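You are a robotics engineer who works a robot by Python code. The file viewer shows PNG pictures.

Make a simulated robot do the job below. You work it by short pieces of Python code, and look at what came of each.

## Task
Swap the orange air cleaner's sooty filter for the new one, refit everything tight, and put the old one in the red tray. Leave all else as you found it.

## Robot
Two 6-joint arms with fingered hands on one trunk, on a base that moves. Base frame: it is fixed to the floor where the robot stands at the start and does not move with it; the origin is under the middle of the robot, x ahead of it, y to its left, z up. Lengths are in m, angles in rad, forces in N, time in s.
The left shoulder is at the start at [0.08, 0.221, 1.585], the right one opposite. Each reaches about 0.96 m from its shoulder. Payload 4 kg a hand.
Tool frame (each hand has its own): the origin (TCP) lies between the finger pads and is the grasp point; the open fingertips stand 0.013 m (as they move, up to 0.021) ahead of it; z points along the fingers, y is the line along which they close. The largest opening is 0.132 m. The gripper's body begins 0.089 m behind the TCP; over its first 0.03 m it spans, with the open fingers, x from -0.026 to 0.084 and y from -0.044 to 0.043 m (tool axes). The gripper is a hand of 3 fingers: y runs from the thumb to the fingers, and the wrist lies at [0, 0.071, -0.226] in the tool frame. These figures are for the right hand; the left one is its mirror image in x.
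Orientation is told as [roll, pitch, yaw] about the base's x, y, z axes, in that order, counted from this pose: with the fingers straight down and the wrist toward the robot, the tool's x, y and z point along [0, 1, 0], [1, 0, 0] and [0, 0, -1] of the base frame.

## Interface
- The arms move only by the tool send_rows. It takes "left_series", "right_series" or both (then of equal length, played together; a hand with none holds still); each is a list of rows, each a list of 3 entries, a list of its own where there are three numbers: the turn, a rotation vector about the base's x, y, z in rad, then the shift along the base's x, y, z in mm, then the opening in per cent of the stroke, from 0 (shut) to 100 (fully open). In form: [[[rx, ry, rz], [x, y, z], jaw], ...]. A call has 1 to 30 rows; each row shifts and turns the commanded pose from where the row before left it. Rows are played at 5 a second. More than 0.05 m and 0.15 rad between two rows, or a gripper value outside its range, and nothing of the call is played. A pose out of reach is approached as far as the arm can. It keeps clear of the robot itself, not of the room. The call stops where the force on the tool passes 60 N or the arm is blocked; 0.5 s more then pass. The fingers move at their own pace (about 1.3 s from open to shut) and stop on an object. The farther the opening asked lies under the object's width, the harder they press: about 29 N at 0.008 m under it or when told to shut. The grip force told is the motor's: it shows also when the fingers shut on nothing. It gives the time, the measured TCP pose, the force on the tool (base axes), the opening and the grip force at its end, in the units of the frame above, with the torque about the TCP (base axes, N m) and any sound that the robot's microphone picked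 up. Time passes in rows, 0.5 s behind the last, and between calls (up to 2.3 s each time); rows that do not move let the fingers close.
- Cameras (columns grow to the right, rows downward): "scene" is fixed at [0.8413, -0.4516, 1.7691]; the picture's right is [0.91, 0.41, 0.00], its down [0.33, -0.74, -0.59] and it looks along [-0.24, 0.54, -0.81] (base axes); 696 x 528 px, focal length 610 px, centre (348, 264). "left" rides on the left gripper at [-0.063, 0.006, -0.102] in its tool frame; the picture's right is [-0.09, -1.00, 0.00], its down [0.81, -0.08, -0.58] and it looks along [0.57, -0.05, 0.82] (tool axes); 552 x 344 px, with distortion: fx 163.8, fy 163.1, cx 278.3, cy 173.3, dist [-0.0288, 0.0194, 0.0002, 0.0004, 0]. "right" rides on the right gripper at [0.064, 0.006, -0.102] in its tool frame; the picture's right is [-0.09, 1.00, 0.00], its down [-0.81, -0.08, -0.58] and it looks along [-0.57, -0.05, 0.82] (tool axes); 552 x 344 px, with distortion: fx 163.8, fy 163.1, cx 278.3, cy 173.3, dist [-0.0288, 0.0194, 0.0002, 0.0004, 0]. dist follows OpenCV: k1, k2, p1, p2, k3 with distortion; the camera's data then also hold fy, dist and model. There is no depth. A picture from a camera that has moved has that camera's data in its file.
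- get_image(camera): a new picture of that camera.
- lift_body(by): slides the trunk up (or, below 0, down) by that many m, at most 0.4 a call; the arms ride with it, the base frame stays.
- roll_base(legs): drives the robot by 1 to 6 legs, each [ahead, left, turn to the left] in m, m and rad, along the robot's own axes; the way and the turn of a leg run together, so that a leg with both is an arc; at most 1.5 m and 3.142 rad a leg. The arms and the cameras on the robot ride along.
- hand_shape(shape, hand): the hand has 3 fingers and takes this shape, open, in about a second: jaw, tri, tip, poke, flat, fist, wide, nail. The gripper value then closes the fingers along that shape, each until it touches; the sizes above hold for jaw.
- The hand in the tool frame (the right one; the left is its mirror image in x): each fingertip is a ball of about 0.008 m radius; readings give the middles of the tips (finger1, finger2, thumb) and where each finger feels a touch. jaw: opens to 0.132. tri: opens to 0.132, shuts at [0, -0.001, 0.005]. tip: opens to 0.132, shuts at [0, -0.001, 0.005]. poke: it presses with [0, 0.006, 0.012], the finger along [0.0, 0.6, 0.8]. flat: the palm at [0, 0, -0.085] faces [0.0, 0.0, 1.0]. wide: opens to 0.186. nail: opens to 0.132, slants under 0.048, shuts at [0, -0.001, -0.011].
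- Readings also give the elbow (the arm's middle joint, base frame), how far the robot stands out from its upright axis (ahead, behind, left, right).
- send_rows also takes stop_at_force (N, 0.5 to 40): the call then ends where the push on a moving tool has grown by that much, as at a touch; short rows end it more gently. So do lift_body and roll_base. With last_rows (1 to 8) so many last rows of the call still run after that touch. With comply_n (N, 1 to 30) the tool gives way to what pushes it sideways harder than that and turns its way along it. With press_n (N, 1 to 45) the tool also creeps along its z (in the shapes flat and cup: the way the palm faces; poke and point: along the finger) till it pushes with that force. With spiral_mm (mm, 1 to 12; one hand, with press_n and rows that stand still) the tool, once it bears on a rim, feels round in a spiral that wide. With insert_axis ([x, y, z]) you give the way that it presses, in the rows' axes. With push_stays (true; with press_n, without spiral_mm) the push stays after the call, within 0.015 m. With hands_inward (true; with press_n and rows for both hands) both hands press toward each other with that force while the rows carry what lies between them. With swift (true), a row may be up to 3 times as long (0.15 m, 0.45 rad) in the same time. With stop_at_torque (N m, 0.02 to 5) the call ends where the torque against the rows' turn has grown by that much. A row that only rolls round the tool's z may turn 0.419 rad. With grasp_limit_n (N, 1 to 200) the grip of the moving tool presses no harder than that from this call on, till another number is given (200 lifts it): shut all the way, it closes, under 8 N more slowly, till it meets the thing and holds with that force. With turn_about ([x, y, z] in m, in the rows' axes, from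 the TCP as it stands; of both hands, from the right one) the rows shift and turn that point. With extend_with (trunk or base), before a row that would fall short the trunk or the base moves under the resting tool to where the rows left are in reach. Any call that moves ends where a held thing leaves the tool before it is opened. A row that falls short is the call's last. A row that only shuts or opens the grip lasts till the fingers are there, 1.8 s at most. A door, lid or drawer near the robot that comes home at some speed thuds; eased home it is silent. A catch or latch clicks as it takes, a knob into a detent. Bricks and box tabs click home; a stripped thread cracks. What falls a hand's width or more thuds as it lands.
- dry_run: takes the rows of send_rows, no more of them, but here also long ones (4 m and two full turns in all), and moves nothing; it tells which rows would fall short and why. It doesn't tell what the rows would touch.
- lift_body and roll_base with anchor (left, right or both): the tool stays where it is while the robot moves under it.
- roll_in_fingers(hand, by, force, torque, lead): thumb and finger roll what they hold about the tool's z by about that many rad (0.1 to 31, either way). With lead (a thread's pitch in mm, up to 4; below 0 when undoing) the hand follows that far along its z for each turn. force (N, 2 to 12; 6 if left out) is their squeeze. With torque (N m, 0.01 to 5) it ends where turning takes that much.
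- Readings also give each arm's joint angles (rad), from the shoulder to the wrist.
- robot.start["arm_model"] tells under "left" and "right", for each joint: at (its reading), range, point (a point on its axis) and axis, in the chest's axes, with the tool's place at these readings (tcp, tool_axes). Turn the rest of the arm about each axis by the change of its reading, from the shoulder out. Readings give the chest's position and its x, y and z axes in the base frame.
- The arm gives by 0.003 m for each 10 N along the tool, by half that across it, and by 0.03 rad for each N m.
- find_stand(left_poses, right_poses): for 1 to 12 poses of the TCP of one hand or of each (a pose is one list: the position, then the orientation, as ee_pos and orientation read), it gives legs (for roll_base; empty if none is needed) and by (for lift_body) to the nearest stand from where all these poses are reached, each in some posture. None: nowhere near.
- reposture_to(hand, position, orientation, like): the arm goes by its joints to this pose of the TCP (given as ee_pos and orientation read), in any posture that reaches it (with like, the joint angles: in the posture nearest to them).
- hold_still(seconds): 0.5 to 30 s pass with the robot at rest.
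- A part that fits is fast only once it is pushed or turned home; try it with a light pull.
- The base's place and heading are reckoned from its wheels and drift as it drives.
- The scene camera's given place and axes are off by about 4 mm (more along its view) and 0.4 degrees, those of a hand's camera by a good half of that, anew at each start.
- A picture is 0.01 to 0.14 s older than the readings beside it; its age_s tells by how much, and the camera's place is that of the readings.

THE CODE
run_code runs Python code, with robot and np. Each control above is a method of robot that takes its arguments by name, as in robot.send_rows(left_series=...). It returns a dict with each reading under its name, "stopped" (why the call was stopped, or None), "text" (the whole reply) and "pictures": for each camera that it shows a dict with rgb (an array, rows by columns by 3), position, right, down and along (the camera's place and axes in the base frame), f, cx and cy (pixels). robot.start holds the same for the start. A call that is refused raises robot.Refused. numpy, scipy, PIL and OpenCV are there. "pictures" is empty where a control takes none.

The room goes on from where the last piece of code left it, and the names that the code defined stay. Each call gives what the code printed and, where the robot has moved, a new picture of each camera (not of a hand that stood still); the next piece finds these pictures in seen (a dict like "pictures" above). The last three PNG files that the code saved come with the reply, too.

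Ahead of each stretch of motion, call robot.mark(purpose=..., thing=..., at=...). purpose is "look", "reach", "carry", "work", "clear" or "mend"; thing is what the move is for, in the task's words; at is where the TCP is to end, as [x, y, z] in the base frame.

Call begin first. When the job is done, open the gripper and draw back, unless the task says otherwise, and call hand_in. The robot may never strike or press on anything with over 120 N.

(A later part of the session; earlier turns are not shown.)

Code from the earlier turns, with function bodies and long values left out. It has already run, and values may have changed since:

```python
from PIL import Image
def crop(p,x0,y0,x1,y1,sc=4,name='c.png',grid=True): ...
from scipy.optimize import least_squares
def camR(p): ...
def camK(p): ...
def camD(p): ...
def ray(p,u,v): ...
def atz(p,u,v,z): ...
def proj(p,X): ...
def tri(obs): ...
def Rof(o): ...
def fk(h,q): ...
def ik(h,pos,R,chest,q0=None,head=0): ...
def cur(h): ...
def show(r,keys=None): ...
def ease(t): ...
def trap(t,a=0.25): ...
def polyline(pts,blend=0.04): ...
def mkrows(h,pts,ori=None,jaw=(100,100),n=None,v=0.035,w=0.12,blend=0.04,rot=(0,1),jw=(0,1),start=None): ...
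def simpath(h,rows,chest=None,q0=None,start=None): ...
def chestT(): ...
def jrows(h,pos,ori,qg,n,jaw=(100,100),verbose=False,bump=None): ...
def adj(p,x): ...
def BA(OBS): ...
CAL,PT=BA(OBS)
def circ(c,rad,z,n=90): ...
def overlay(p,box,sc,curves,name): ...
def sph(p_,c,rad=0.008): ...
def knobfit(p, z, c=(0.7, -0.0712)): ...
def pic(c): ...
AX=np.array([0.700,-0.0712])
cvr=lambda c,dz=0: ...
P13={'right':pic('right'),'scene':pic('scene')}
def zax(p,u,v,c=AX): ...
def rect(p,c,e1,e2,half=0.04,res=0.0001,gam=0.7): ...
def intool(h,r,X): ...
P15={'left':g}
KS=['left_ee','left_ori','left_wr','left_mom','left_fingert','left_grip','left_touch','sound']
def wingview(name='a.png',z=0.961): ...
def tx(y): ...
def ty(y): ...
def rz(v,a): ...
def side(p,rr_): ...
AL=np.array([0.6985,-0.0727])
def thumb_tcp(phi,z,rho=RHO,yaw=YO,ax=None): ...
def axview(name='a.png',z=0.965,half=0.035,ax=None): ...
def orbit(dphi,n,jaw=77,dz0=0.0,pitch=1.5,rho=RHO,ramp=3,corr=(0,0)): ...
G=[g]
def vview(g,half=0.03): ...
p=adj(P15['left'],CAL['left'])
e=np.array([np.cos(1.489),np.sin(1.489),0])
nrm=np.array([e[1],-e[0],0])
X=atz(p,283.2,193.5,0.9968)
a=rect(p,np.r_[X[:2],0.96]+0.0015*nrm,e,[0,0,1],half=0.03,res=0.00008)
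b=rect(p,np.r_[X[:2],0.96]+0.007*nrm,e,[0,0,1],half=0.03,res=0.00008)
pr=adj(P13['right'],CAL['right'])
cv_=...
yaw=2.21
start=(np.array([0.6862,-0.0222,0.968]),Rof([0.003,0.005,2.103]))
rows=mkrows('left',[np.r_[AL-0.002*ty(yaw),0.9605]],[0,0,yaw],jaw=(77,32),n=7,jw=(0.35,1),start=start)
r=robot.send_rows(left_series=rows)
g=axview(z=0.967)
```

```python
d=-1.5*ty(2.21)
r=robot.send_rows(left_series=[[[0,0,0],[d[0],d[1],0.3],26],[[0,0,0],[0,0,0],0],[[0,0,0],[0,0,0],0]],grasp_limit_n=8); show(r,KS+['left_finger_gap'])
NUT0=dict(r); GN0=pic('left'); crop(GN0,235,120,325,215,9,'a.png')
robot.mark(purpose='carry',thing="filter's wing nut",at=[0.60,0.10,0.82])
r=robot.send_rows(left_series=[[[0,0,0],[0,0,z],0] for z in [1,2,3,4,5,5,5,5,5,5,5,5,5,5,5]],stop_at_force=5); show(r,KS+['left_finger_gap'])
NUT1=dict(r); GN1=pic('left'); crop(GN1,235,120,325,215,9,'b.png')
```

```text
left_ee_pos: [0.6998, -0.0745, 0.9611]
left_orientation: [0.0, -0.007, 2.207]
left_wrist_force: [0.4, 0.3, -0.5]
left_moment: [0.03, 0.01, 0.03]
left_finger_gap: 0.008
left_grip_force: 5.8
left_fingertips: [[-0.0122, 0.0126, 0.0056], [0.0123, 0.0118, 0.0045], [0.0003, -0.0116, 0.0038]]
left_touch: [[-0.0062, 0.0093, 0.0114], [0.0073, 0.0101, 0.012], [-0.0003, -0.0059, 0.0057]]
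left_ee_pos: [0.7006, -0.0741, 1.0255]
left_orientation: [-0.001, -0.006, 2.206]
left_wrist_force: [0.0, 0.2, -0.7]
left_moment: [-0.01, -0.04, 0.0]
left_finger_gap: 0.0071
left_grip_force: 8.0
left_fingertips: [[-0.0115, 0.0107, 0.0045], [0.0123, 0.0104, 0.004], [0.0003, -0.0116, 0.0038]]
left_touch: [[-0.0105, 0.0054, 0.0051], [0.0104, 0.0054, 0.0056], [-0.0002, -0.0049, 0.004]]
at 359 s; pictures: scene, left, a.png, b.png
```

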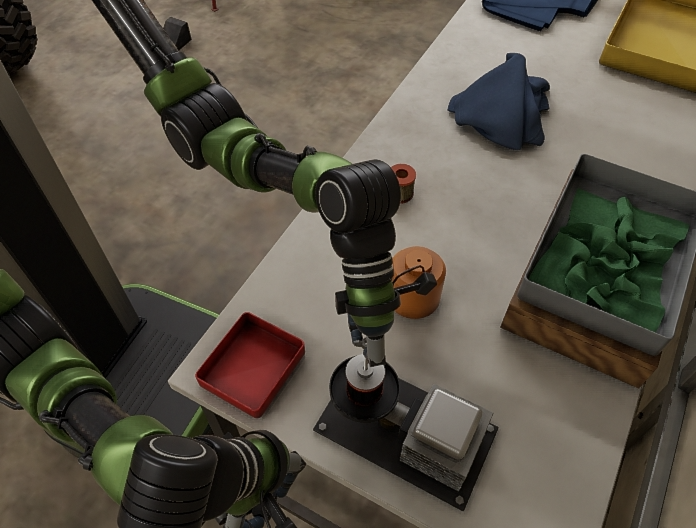

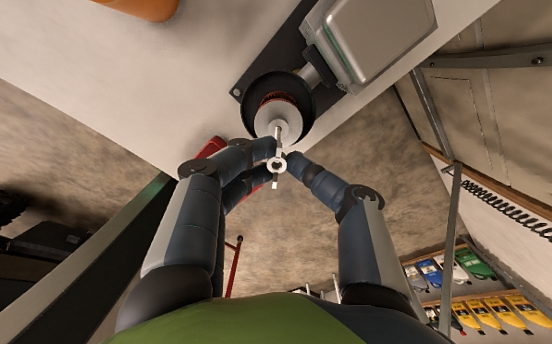

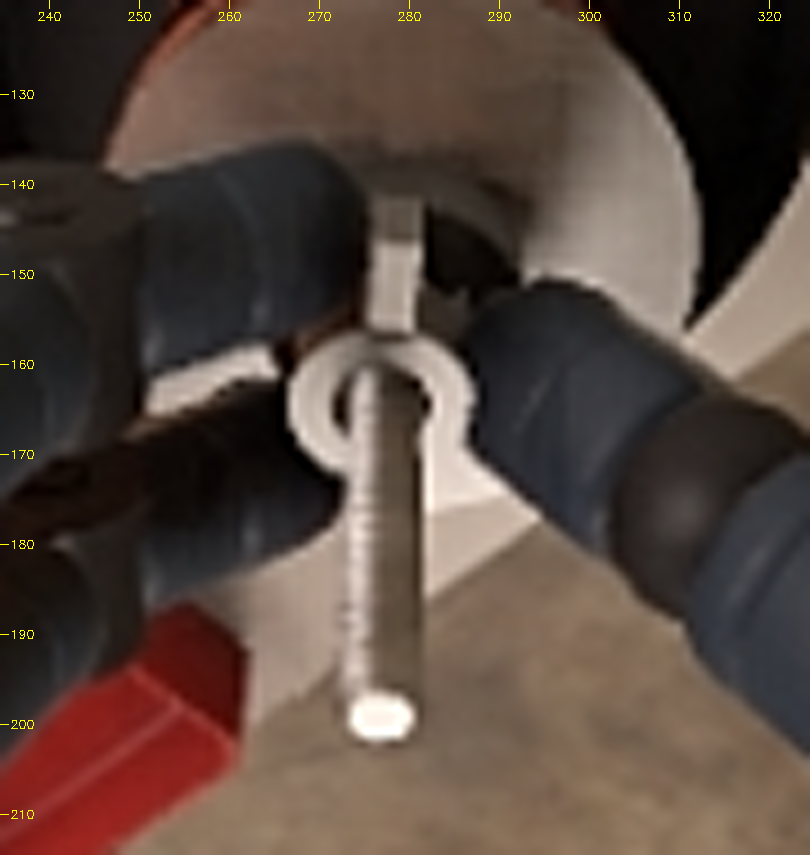

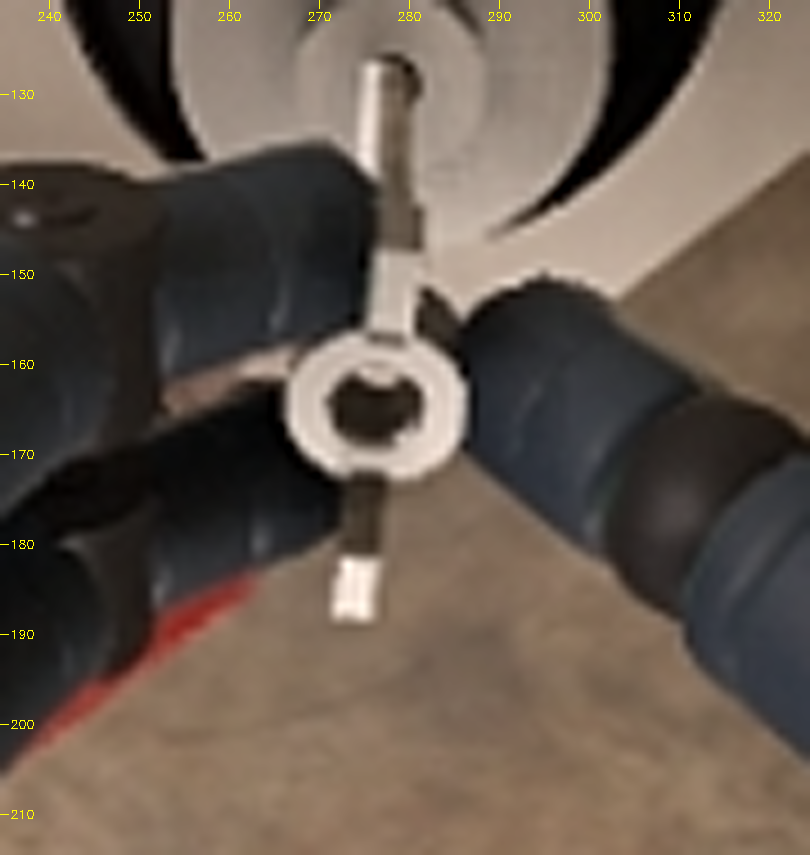

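```python
rows=mkrows('left',[[0.60,0.02,1.025],[0.52,0.10,0.93],[0.52,0.10,0.834]],[0,-0.006,2.206],jaw=0,n=15,blend=0.07)
print(robot.dry_run(left_series=rows)['text'].split('\n')[0])
r=robot.send_rows(left_series=rows); show(r,KS)
r=robot.send_rows(left_series=[[[0,0,0],[0,0,-2.5],0]]*12,stop_at_force=2.5); show(r,KS)
NUT2=dict(r); GN2=pic('left'); crop(GN2,235,120,325,215,9,'b.png')
```

```text
every row is in reach
left_ee_pos: [0.519, 0.1, 0.8358]
left_orientation: [-0.001, -0.006, 2.206]
left_wrist_force: [-0.1, 0.4, 0.0]
left_moment: [0.0, 0.02, -0.03]
left_grip_force: 8.1
left_fingertips: [[-0.0116, 0.0112, 0.0053], [0.0123, 0.0104, 0.004], [0.0004, -0.0107, 0.0045]]
left_touch: [[-0.01, 0.0051, 0.0055], [0.0096, 0.0052, 0.005], [0.0, -0.0043, 0.004]]
left_ee_pos: [0.5201, 0.1, 0.8145]
left_orientation: [-0.001, -0.006, 2.206]
left_wrist_force: [0.8, 0.1, 0.6]
left_moment: [0.01, 0.0, -0.05]
left_grip_force: 8.3
left_fingertips: [[-0.0116, 0.0112, 0.0053], [0.0123, 0.0104, 0.004], [0.0004, -0.0107, 0.0045]]
left_touch: [[-0.0104, 0.0053, 0.005], [0.0107, 0.0056, 0.0044], [0.0001, -0.0055, 0.0041]]
STOPPED stopped in row 10 (left hand): the force on the tool changed by as much as was asked; the commanded pose now lies on the row's line, as far along as the tool got
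at 365 s; pictures: scene, left, b.png
```

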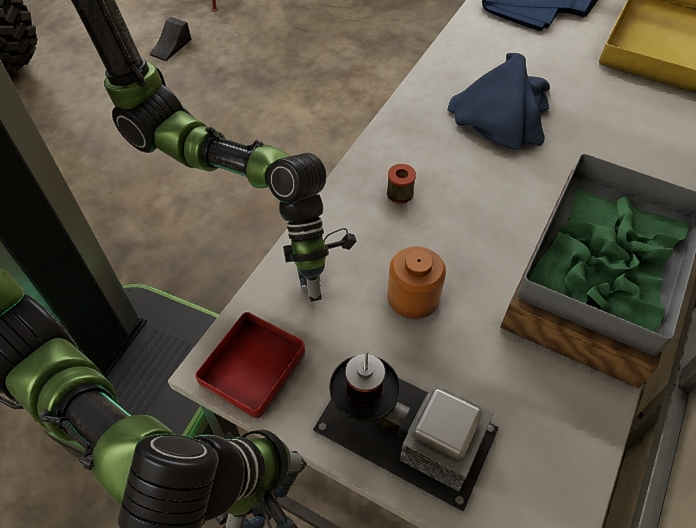

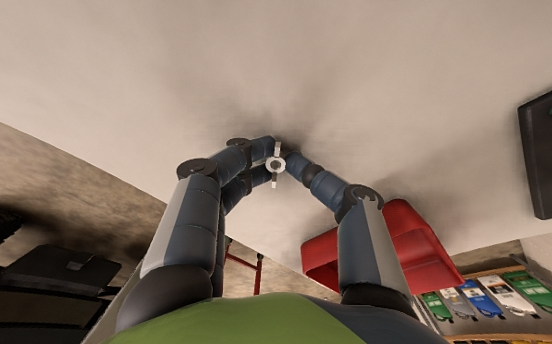

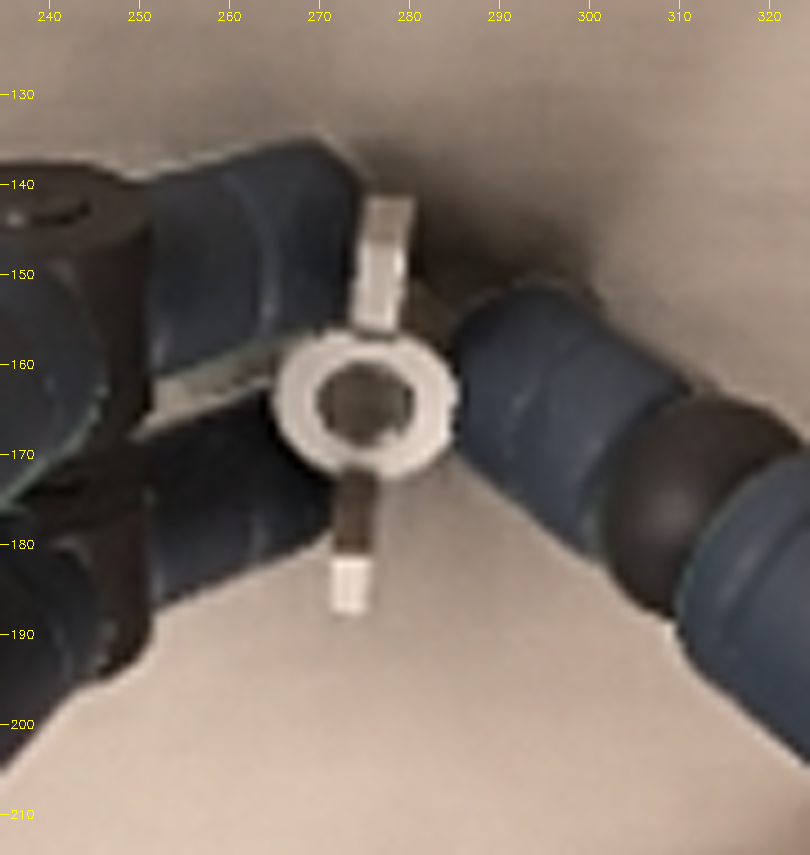

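```python
robot.mark(purpose='reach',thing="filter's retaining plate",at=[0.6985,-0.0727,0.949])
rows=[[[0,0,0],[0,0,0],30]]+mkrows('left',[[0.52,0.10,0.92],[0.62,0.005,1.03],[AL[0],AL[1],1.03],[AL[0],AL[1],0.962]],[0,0,2.1],jaw=(30,31),n=20,blend=0.035)
print(robot.dry_run(left_series=rows)['text'].split('\n')[0])
r=robot.send_rows(left_series=rows); show(r,KS)
g=pic('left'); GP0=g; p=adj(g,CAL['left'])
overlay(p,(230,100,330,210),9,[circ(AL,0.0286,0.935),circ(AL,0.0115,0.935,40),circ(AL,0.0115,0.943,40),circ(AL,0.003,0.997,16)],'a.png')
crop(pic('scene'),290,265,350,315,12,'b.png')
```

```text
every row is in reach
left_ee_pos: [0.6997, -0.0743, 0.9607]
left_orientation: [-0.002, 0.003, 2.108]
left_wrist_force: [0.1, 0.9, -0.1]
left_moment: [-0.01, -0.04, 0.01]
left_grip_force: 0.1
left_fingertips: [[-0.0123, 0.028, 0.0045], [0.0119, 0.0281, 0.005], [-0.0003, -0.0298, 0.0043]]
at 371 s; pictures: scene, left, a.png, b.png
```

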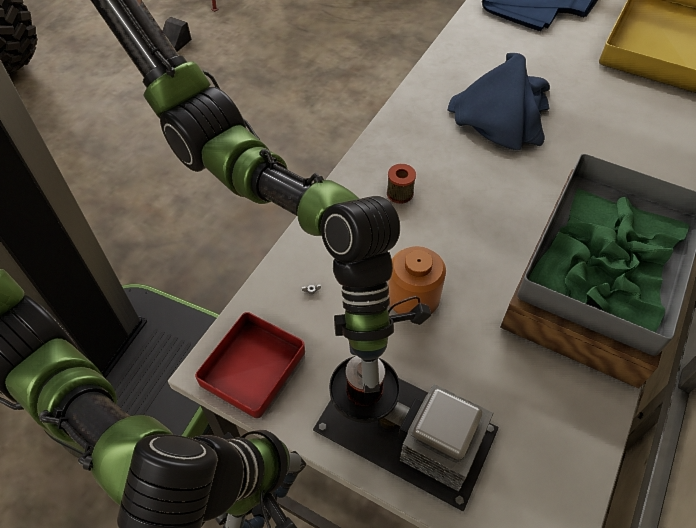

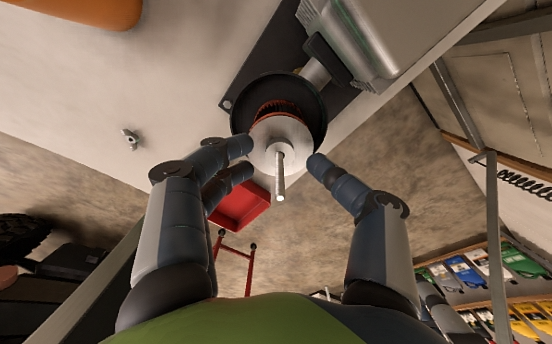

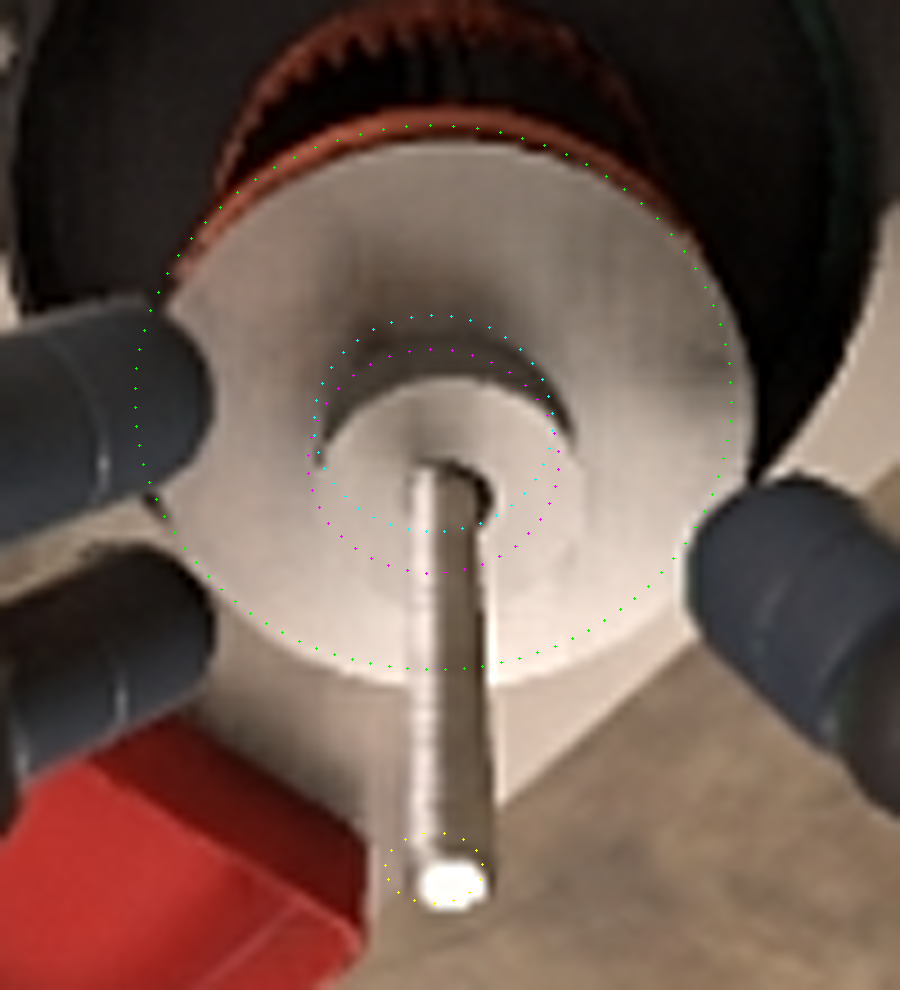

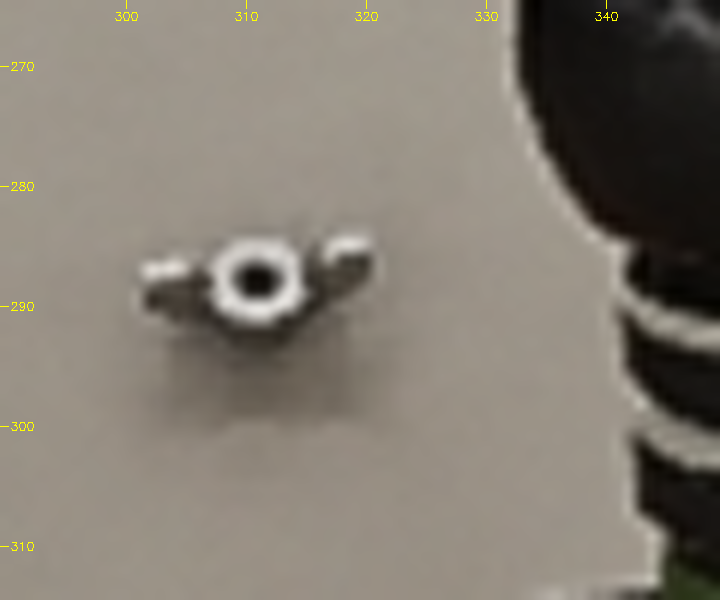

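```python
X=atz(p,279.7,155.0,0.9445); o=intool('left',r,X); print(o.round(4), intool('left',r,atz(p,279.8,198.3,0.9968)).round(4))
d=(cur('left')[1]@np.array([o[0]*0.6,o[1],0]))*1000
rows=[[[0,0,0],[d[0]/2,d[1]/2,-3],28],[[0,0,0],[d[0]/2,d[1]/2,-3],25]]+[[[0,0,0],[0,0,-2],25]]*6
r=robot.send_rows(left_series=rows,stop_at_force=2); show(r,KS)
r=robot.send_rows(left_series=[[[0,0,0],[0,0,0.7],20],[[0,0,0],[0,0,0],0],[[0,0,0],[0,0,0],0]],grasp_limit_n=8); show(r,KS+['left_finger_gap'])
PL0=dict(r); GP1=pic('left'); crop(GP1,230,110,330,220,8,'a.png')
```

```text
[0.0027 0.0001 0.0162] [ 0.002   0.0006 -0.0361]
left_ee_pos: [0.6965, -0.0744, 0.9534]
left_orientation: [-0.002, 0.003, 2.108]
left_wrist_force: [-0.2, -0.3, -0.4]
left_moment: [-0.02, 0.01, 0.02]
left_grip_force: 0.2
left_fingertips: [[-0.0119, 0.0241, 0.0054], [0.0119, 0.0245, 0.0048], [0.0001, -0.026, 0.0043]]
left_touch: [[-0.0071, 0.0231, 0.0149], -, -]
STOPPED stopped in row 5 (left hand): the force on the tool changed by as much as was asked; the commanded pose now lies on the row's line, as far along as the tool got
left_ee_pos: [0.6971, -0.0735, 0.9525]
left_orientation: [-0.002, 0.003, 2.108]
left_wrist_force: [1.6, -3.2, -0.2]
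left_moment: [0.01, -0.02, 0.02]
left_finger_gap: 0.0191
left_grip_force: 7.9
left_fingertips: [[-0.012, 0.0157, 0.0046], [0.0123, 0.014, 0.0043], [-0.0004, -0.0168, 0.0027]]
left_touch: [[-0.0082, 0.0108, 0.0053], [0.0076, 0.008, 0.0034], [-0.0001, -0.0103, 0.0033]]
at 375 s; pictures: scene, left, a.png
```

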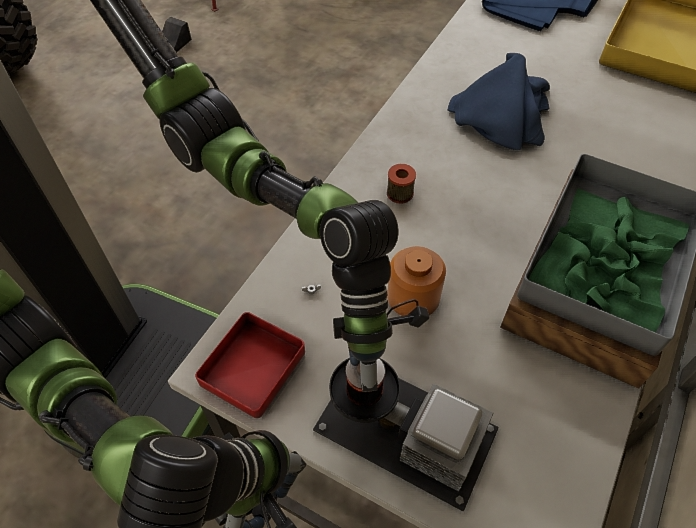

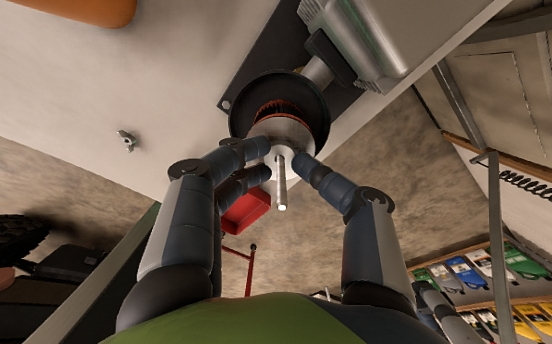

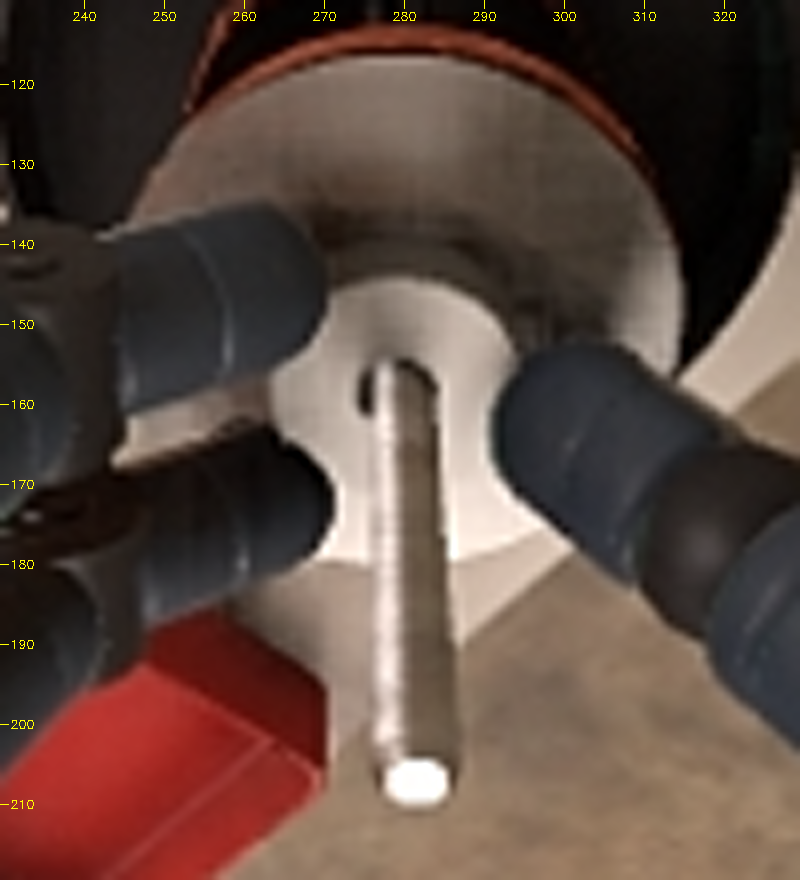

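```python
robot.mark(purpose='carry',thing="filter's retaining plate",at=[0.54,0.22,0.82])
r=robot.send_rows(left_series=[[[0,0,0],[0.3*(i<2),-0.6*(i<2),z],0] for i,z in enumerate([1,2,3,4,5,5,5,5,5,5,5,5,5,5,5,5,5,4])],stop_at_force=6); show(r,KS+['left_finger_gap'])
PL1=dict(r); GP2=pic('left'); crop(GP2,230,110,330,220,8,'a.png'); crop(pic('right'),20,130,200,260,6,'b.png')
```

```text
left_ee_pos: [0.6964, -0.0743, 0.994]
left_orientation: [-0.002, 0.003, 2.108]
left_wrist_force: [-0.2, -2.9, 0.5]
left_moment: [0.0, -0.03, 0.0]
left_finger_gap: 0.0107
left_grip_force: 8.1
left_fingertips: [[-0.0116, 0.0083, 0.0029], [0.0124, 0.0085, 0.0034], [-0.0005, -0.0084, 0.0017]]
left_touch: [-, -, [-0.0038, -0.0019, 0.0021]]
STOPPED stopped in row 12 (left hand): the held thing left the tool; the commanded pose is now the measured one
at 378 s; pictures: scene, left, a.png, b.png
```

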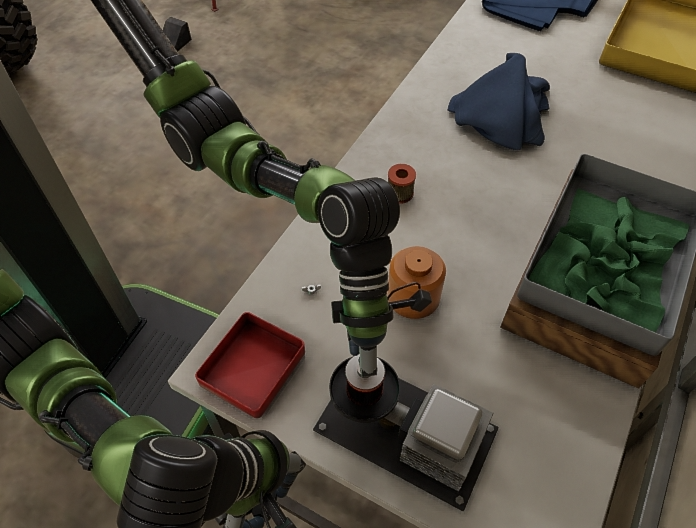

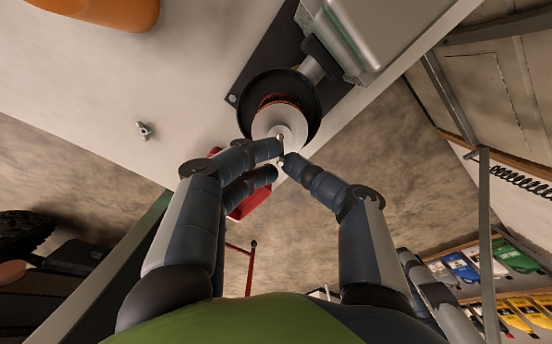

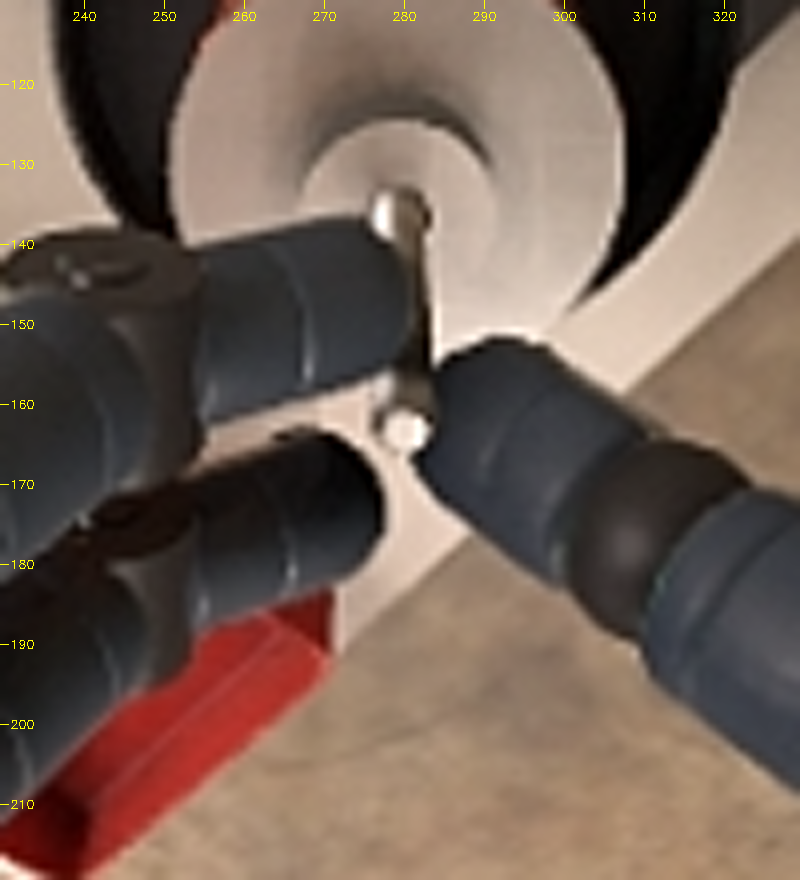

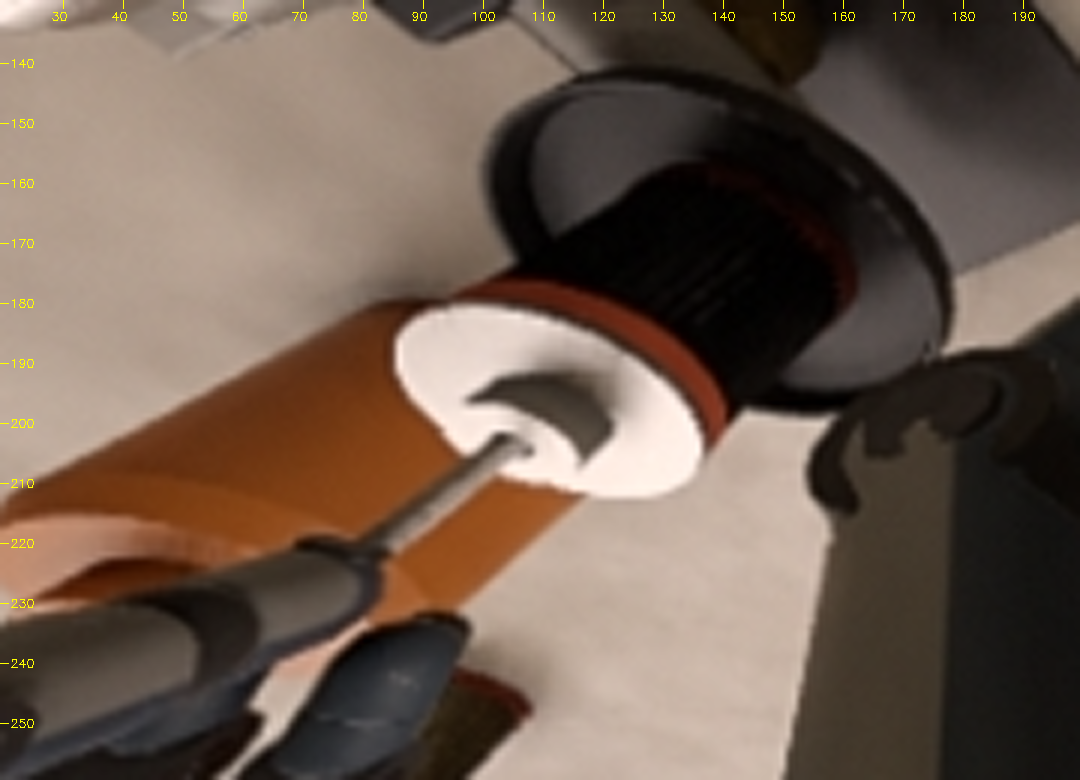

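```python
gr=pic('right'); pr=adj(gr,CAL['right'])
c=zax(pr,73.5,225); print(c)
Xb=zax(pr,105.3,203.3); Xp=zax(pr,110.5,196.3); print(Xb,Xp)
def fitcirc(p,pts,z=None,rad=None,c0=AX,z0=0.94):
    def f(x):
        zz=x[2] if z is None else z; rr_=x[3] if rad is None else rad
        return [np.hypot(*(atz(p,u,v,zz)[:2]-x[:2]))-rr_ for u,v in pts]+[1e-6*(x[2]-z0),1e-6*x[3]]
    return least_squares(f,[c0[0],c0[1],z0,0.02],x_scale=1e-3).x
overlay(pr,(75,165,150,225),14,[circ(Xp,0.0286,Xp[2]),circ(Xp,0.012,Xp[2],40),circ(Xp,0.012,Xp[2]+0.008,40),circ(Xp,0.029,Xp[2]-0.007,60)],'a.png')
```

```text
[ 0.70162195 -0.07109361  0.98106764]
[ 0.69953501 -0.07123409  0.94637596] [ 0.70223067 -0.07105871  0.93549414]
at 378 s; pictures: a.png
```

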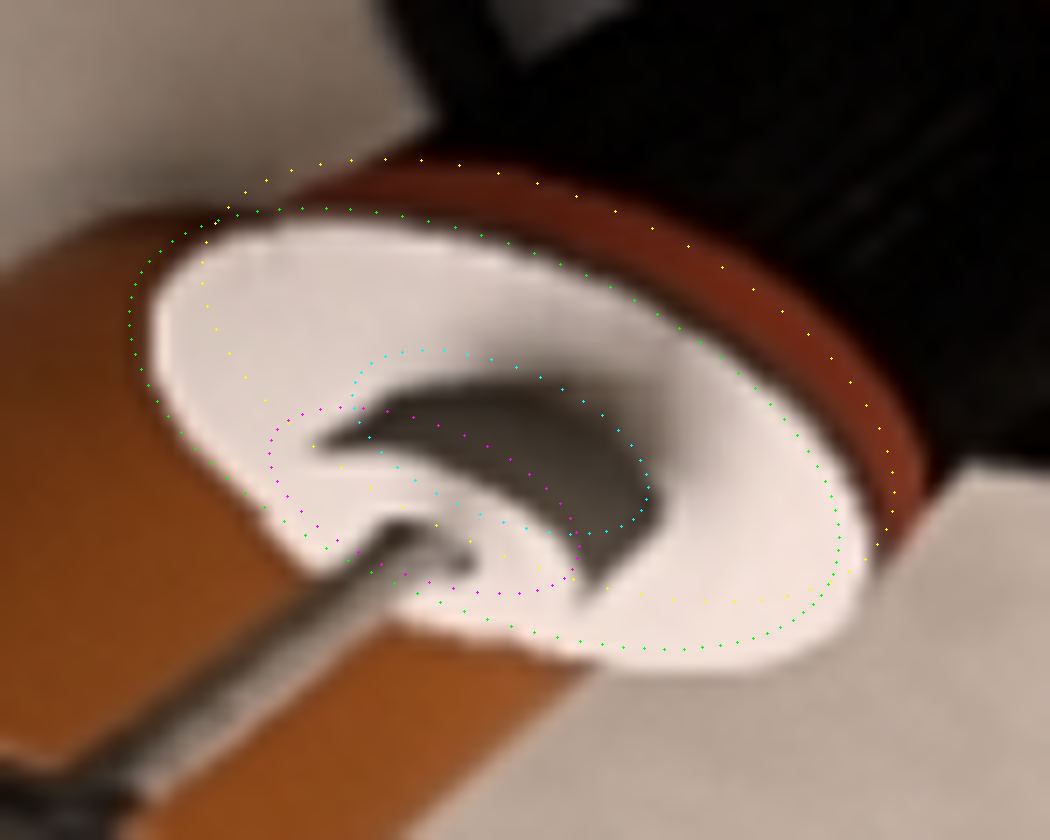

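```python
robot.mark(purpose='mend',thing="filter's retaining plate",at=[0.6975,-0.0735,0.945])
r=robot.hand_shape(shape='nail',hand='left'); show(r,KS+['left_finger_gap'])
rows=mkrows('left',[[0.6975,-0.0742,0.966]],[0,0,2.108],jaw=(60,27),n=7,jw=(0,0.5))
r=robot.send_rows(left_series=rows); show(r,KS+['left_finger_gap'])
g=pic('left'); crop(g,220,110,340,220,8,'a.png'); crop(pic('right'),20,130,200,260,6,'b.png')
p=adj(g,CAL['left'])
```

```text
left_ee_pos: [0.6968, -0.0741, 0.9935]
left_orientation: [-0.002, 0.003, 2.108]
left_wrist_force: [0.0, 0.2, 0.4]
left_moment: [-0.03, 0.03, 0.05]
left_finger_gap: 0.1304
left_grip_force: 0.0
left_fingertips: [[-0.0121, 0.0659, 0.0077], [0.0121, 0.0725, 0.0063], [-0.0008, -0.0702, 0.0062]]
left_ee_pos: [0.6972, -0.0721, 0.9653]
left_orientation: [-0.002, 0.001, 2.107]
left_wrist_force: [0.3, 0.1, 0.4]
left_moment: [0.01, -0.02, -0.03]
left_finger_gap: 0.036
left_grip_force: 0.0
left_fingertips: [[-0.0121, 0.0261, -0.0104], [0.0129, 0.0254, -0.0107], [0.0004, -0.0266, -0.0129]]
at 381 s; pictures: scene, left, a.png, b.png
```

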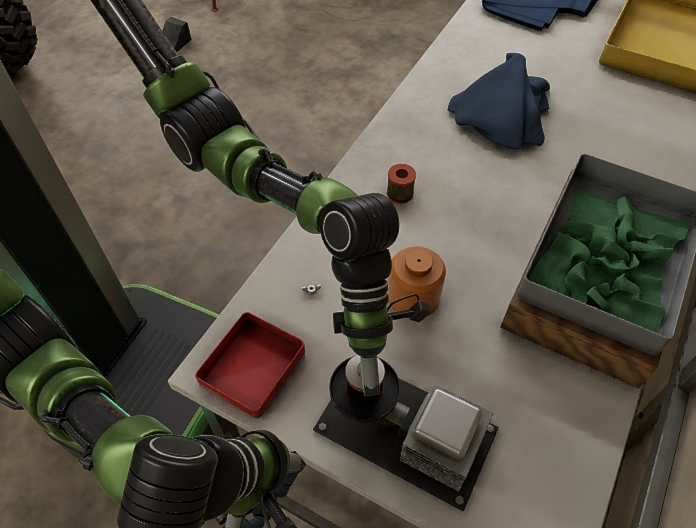

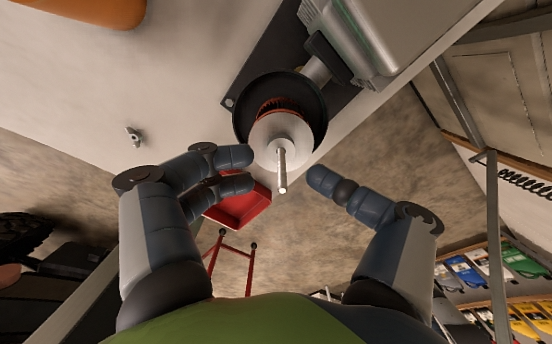

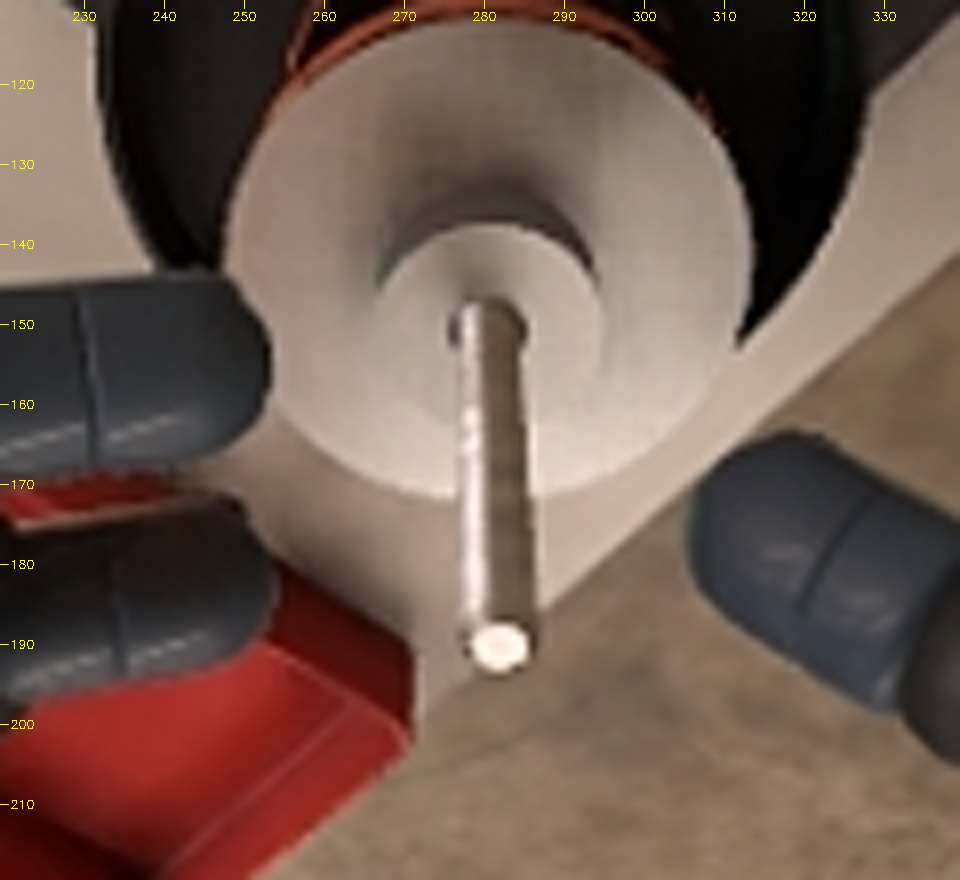

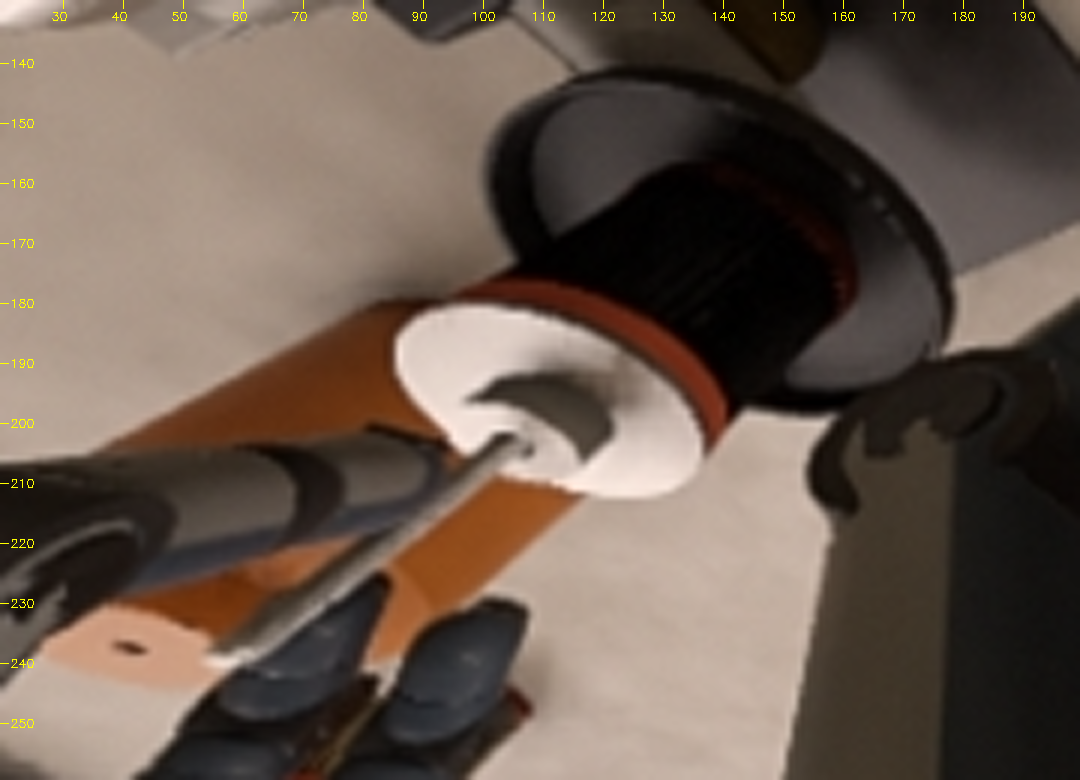

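```python
o=intool('left',r,atz(p,280.5,150.6,0.946)); o2=intool('left',r,atz(p,282,190.3,0.9968)); print(o.round(4),o2.round(4))
d=(cur('left')[1]@np.array([(o[0]+o2[0])/2,(o[1]+o2[1])/2,0]))*1000
rows=[[[0,0,0],[d[0]*k,d[1]*k,z],25] for k,z in [(0.3,-4),(0.4,-8),(0.3,-7),(0,-4)]]
r=robot.send_rows(left_series=rows); show(r,KS)
r=robot.send_rows(left_series=[[[0,0,0],[0,0,0],25]]*8,press_n=3); show(r,KS+['left_mean'])
g=pic('left'); crop(g,220,120,340,240,8,'a.png')
```

```text
[-0.0001  0.0006  0.0193] [-0.001   0.0005 -0.0315]
left_ee_pos: [0.6967, -0.0719, 0.9426]
left_orientation: [-0.002, 0.001, 2.107]
left_wrist_force: [0.0, 0.5, -0.6]
left_moment: [0.0, 0.0, 0.03]
left_grip_force: 0.2
left_fingertips: [[-0.0115, 0.0243, -0.0106], [0.0121, 0.0248, -0.0105], [0.0004, -0.0267, -0.0116]]
left_ee_pos: [0.697, -0.0741, 0.9361]
left_orientation: [-0.004, 0.005, 2.107]
left_wrist_force: [0.2, -0.6, 2.6]
left_mean force: [0.13, -0.15, 1.2]
left_moment: [-0.11, -0.02, -0.02]
left_grip_force: 0.1
left_fingertips: [[-0.0115, 0.0243, -0.0106], [0.0121, 0.0248, -0.0105], [0.0004, -0.0267, -0.0116]]
left_touch: [-, -, [0.001, -0.0252, -0.0015]]
at 384 s; pictures: scene, left, a.png
```

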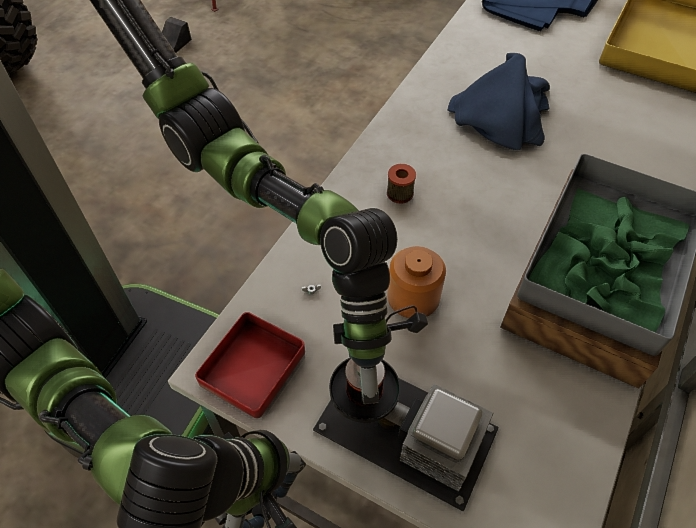

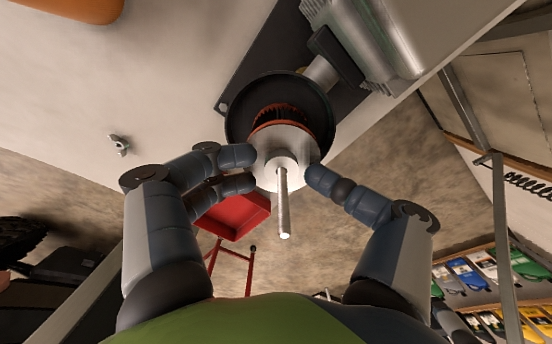

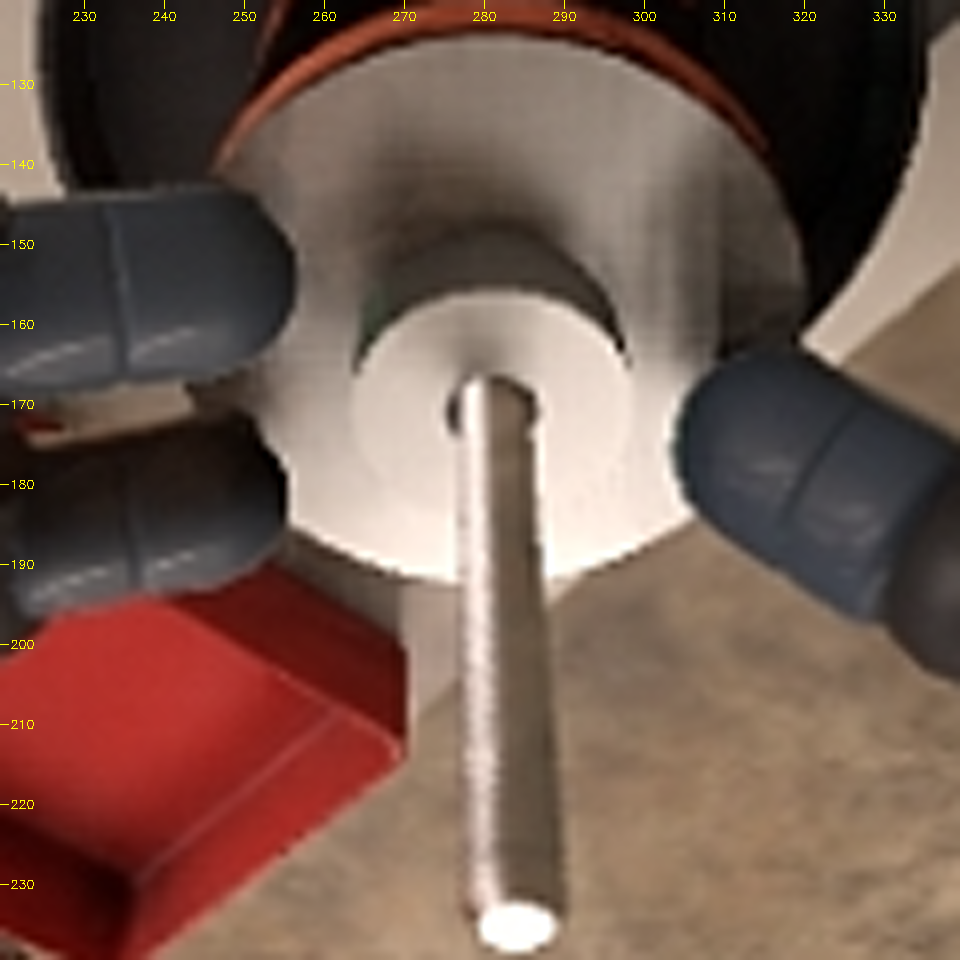

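```python
r=robot.send_rows(left_series=[[[0,0,0],[0,0,0],0]]*5,press_n=3,grasp_limit_n=5); show(r,KS+['left_mean','left_finger_gap'])
PL0=dict(r); GP1=pic('left'); crop(GP1,220,120,340,240,8,'a.png')
robot.mark(purpose='carry',thing="filter's retaining plate",at=[0.54,0.22,0.81])
r=robot.send_rows(left_series=[[[0,0,0],[0,0,z],0] for z in (3,6,8,8,5)]); show(r,KS+['left_finger_gap','sound'])
crop(pic('left'),220,120,340,240,8,'b.png'); crop(pic('right'),20,130,200,260,6,'c.png')
```

```text
left_ee_pos: [0.6965, -0.0724, 0.9362]
left_orientation: [-0.003, 0.002, 2.107]
left_wrist_force: [1.2, 0.5, 1.8]
left_mean force: [-0.01, 0.11, 2.91]
left_moment: [0.03, -0.02, 0.01]
left_finger_gap: 0.0174
left_grip_force: 5.0
left_fingertips: [[-0.0115, 0.0144, -0.0111], [0.0117, 0.0122, -0.011], [-0.0008, -0.0187, -0.0125]]
left_touch: [[-0.0073, 0.0102, -0.0076], [0.0073, 0.0076, -0.0052], [0.0002, -0.0139, -0.0089]]
left_ee_pos: [0.695, -0.0723, 0.9659]
left_orientation: [-0.001, 0.0, 2.107]
left_wrist_force: [0.2, 0.2, -0.3]
left_moment: [0.0, 0.01, 0.03]
left_finger_gap: 0.015
left_grip_force: 3.3
left_fingertips: [[-0.0119, 0.0147, -0.0113], [0.0122, 0.0095, -0.0121], [-0.0001, -0.0175, -0.0123]]
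at 388 s; pictures: scene, left, a.png, b.png, c.png
```

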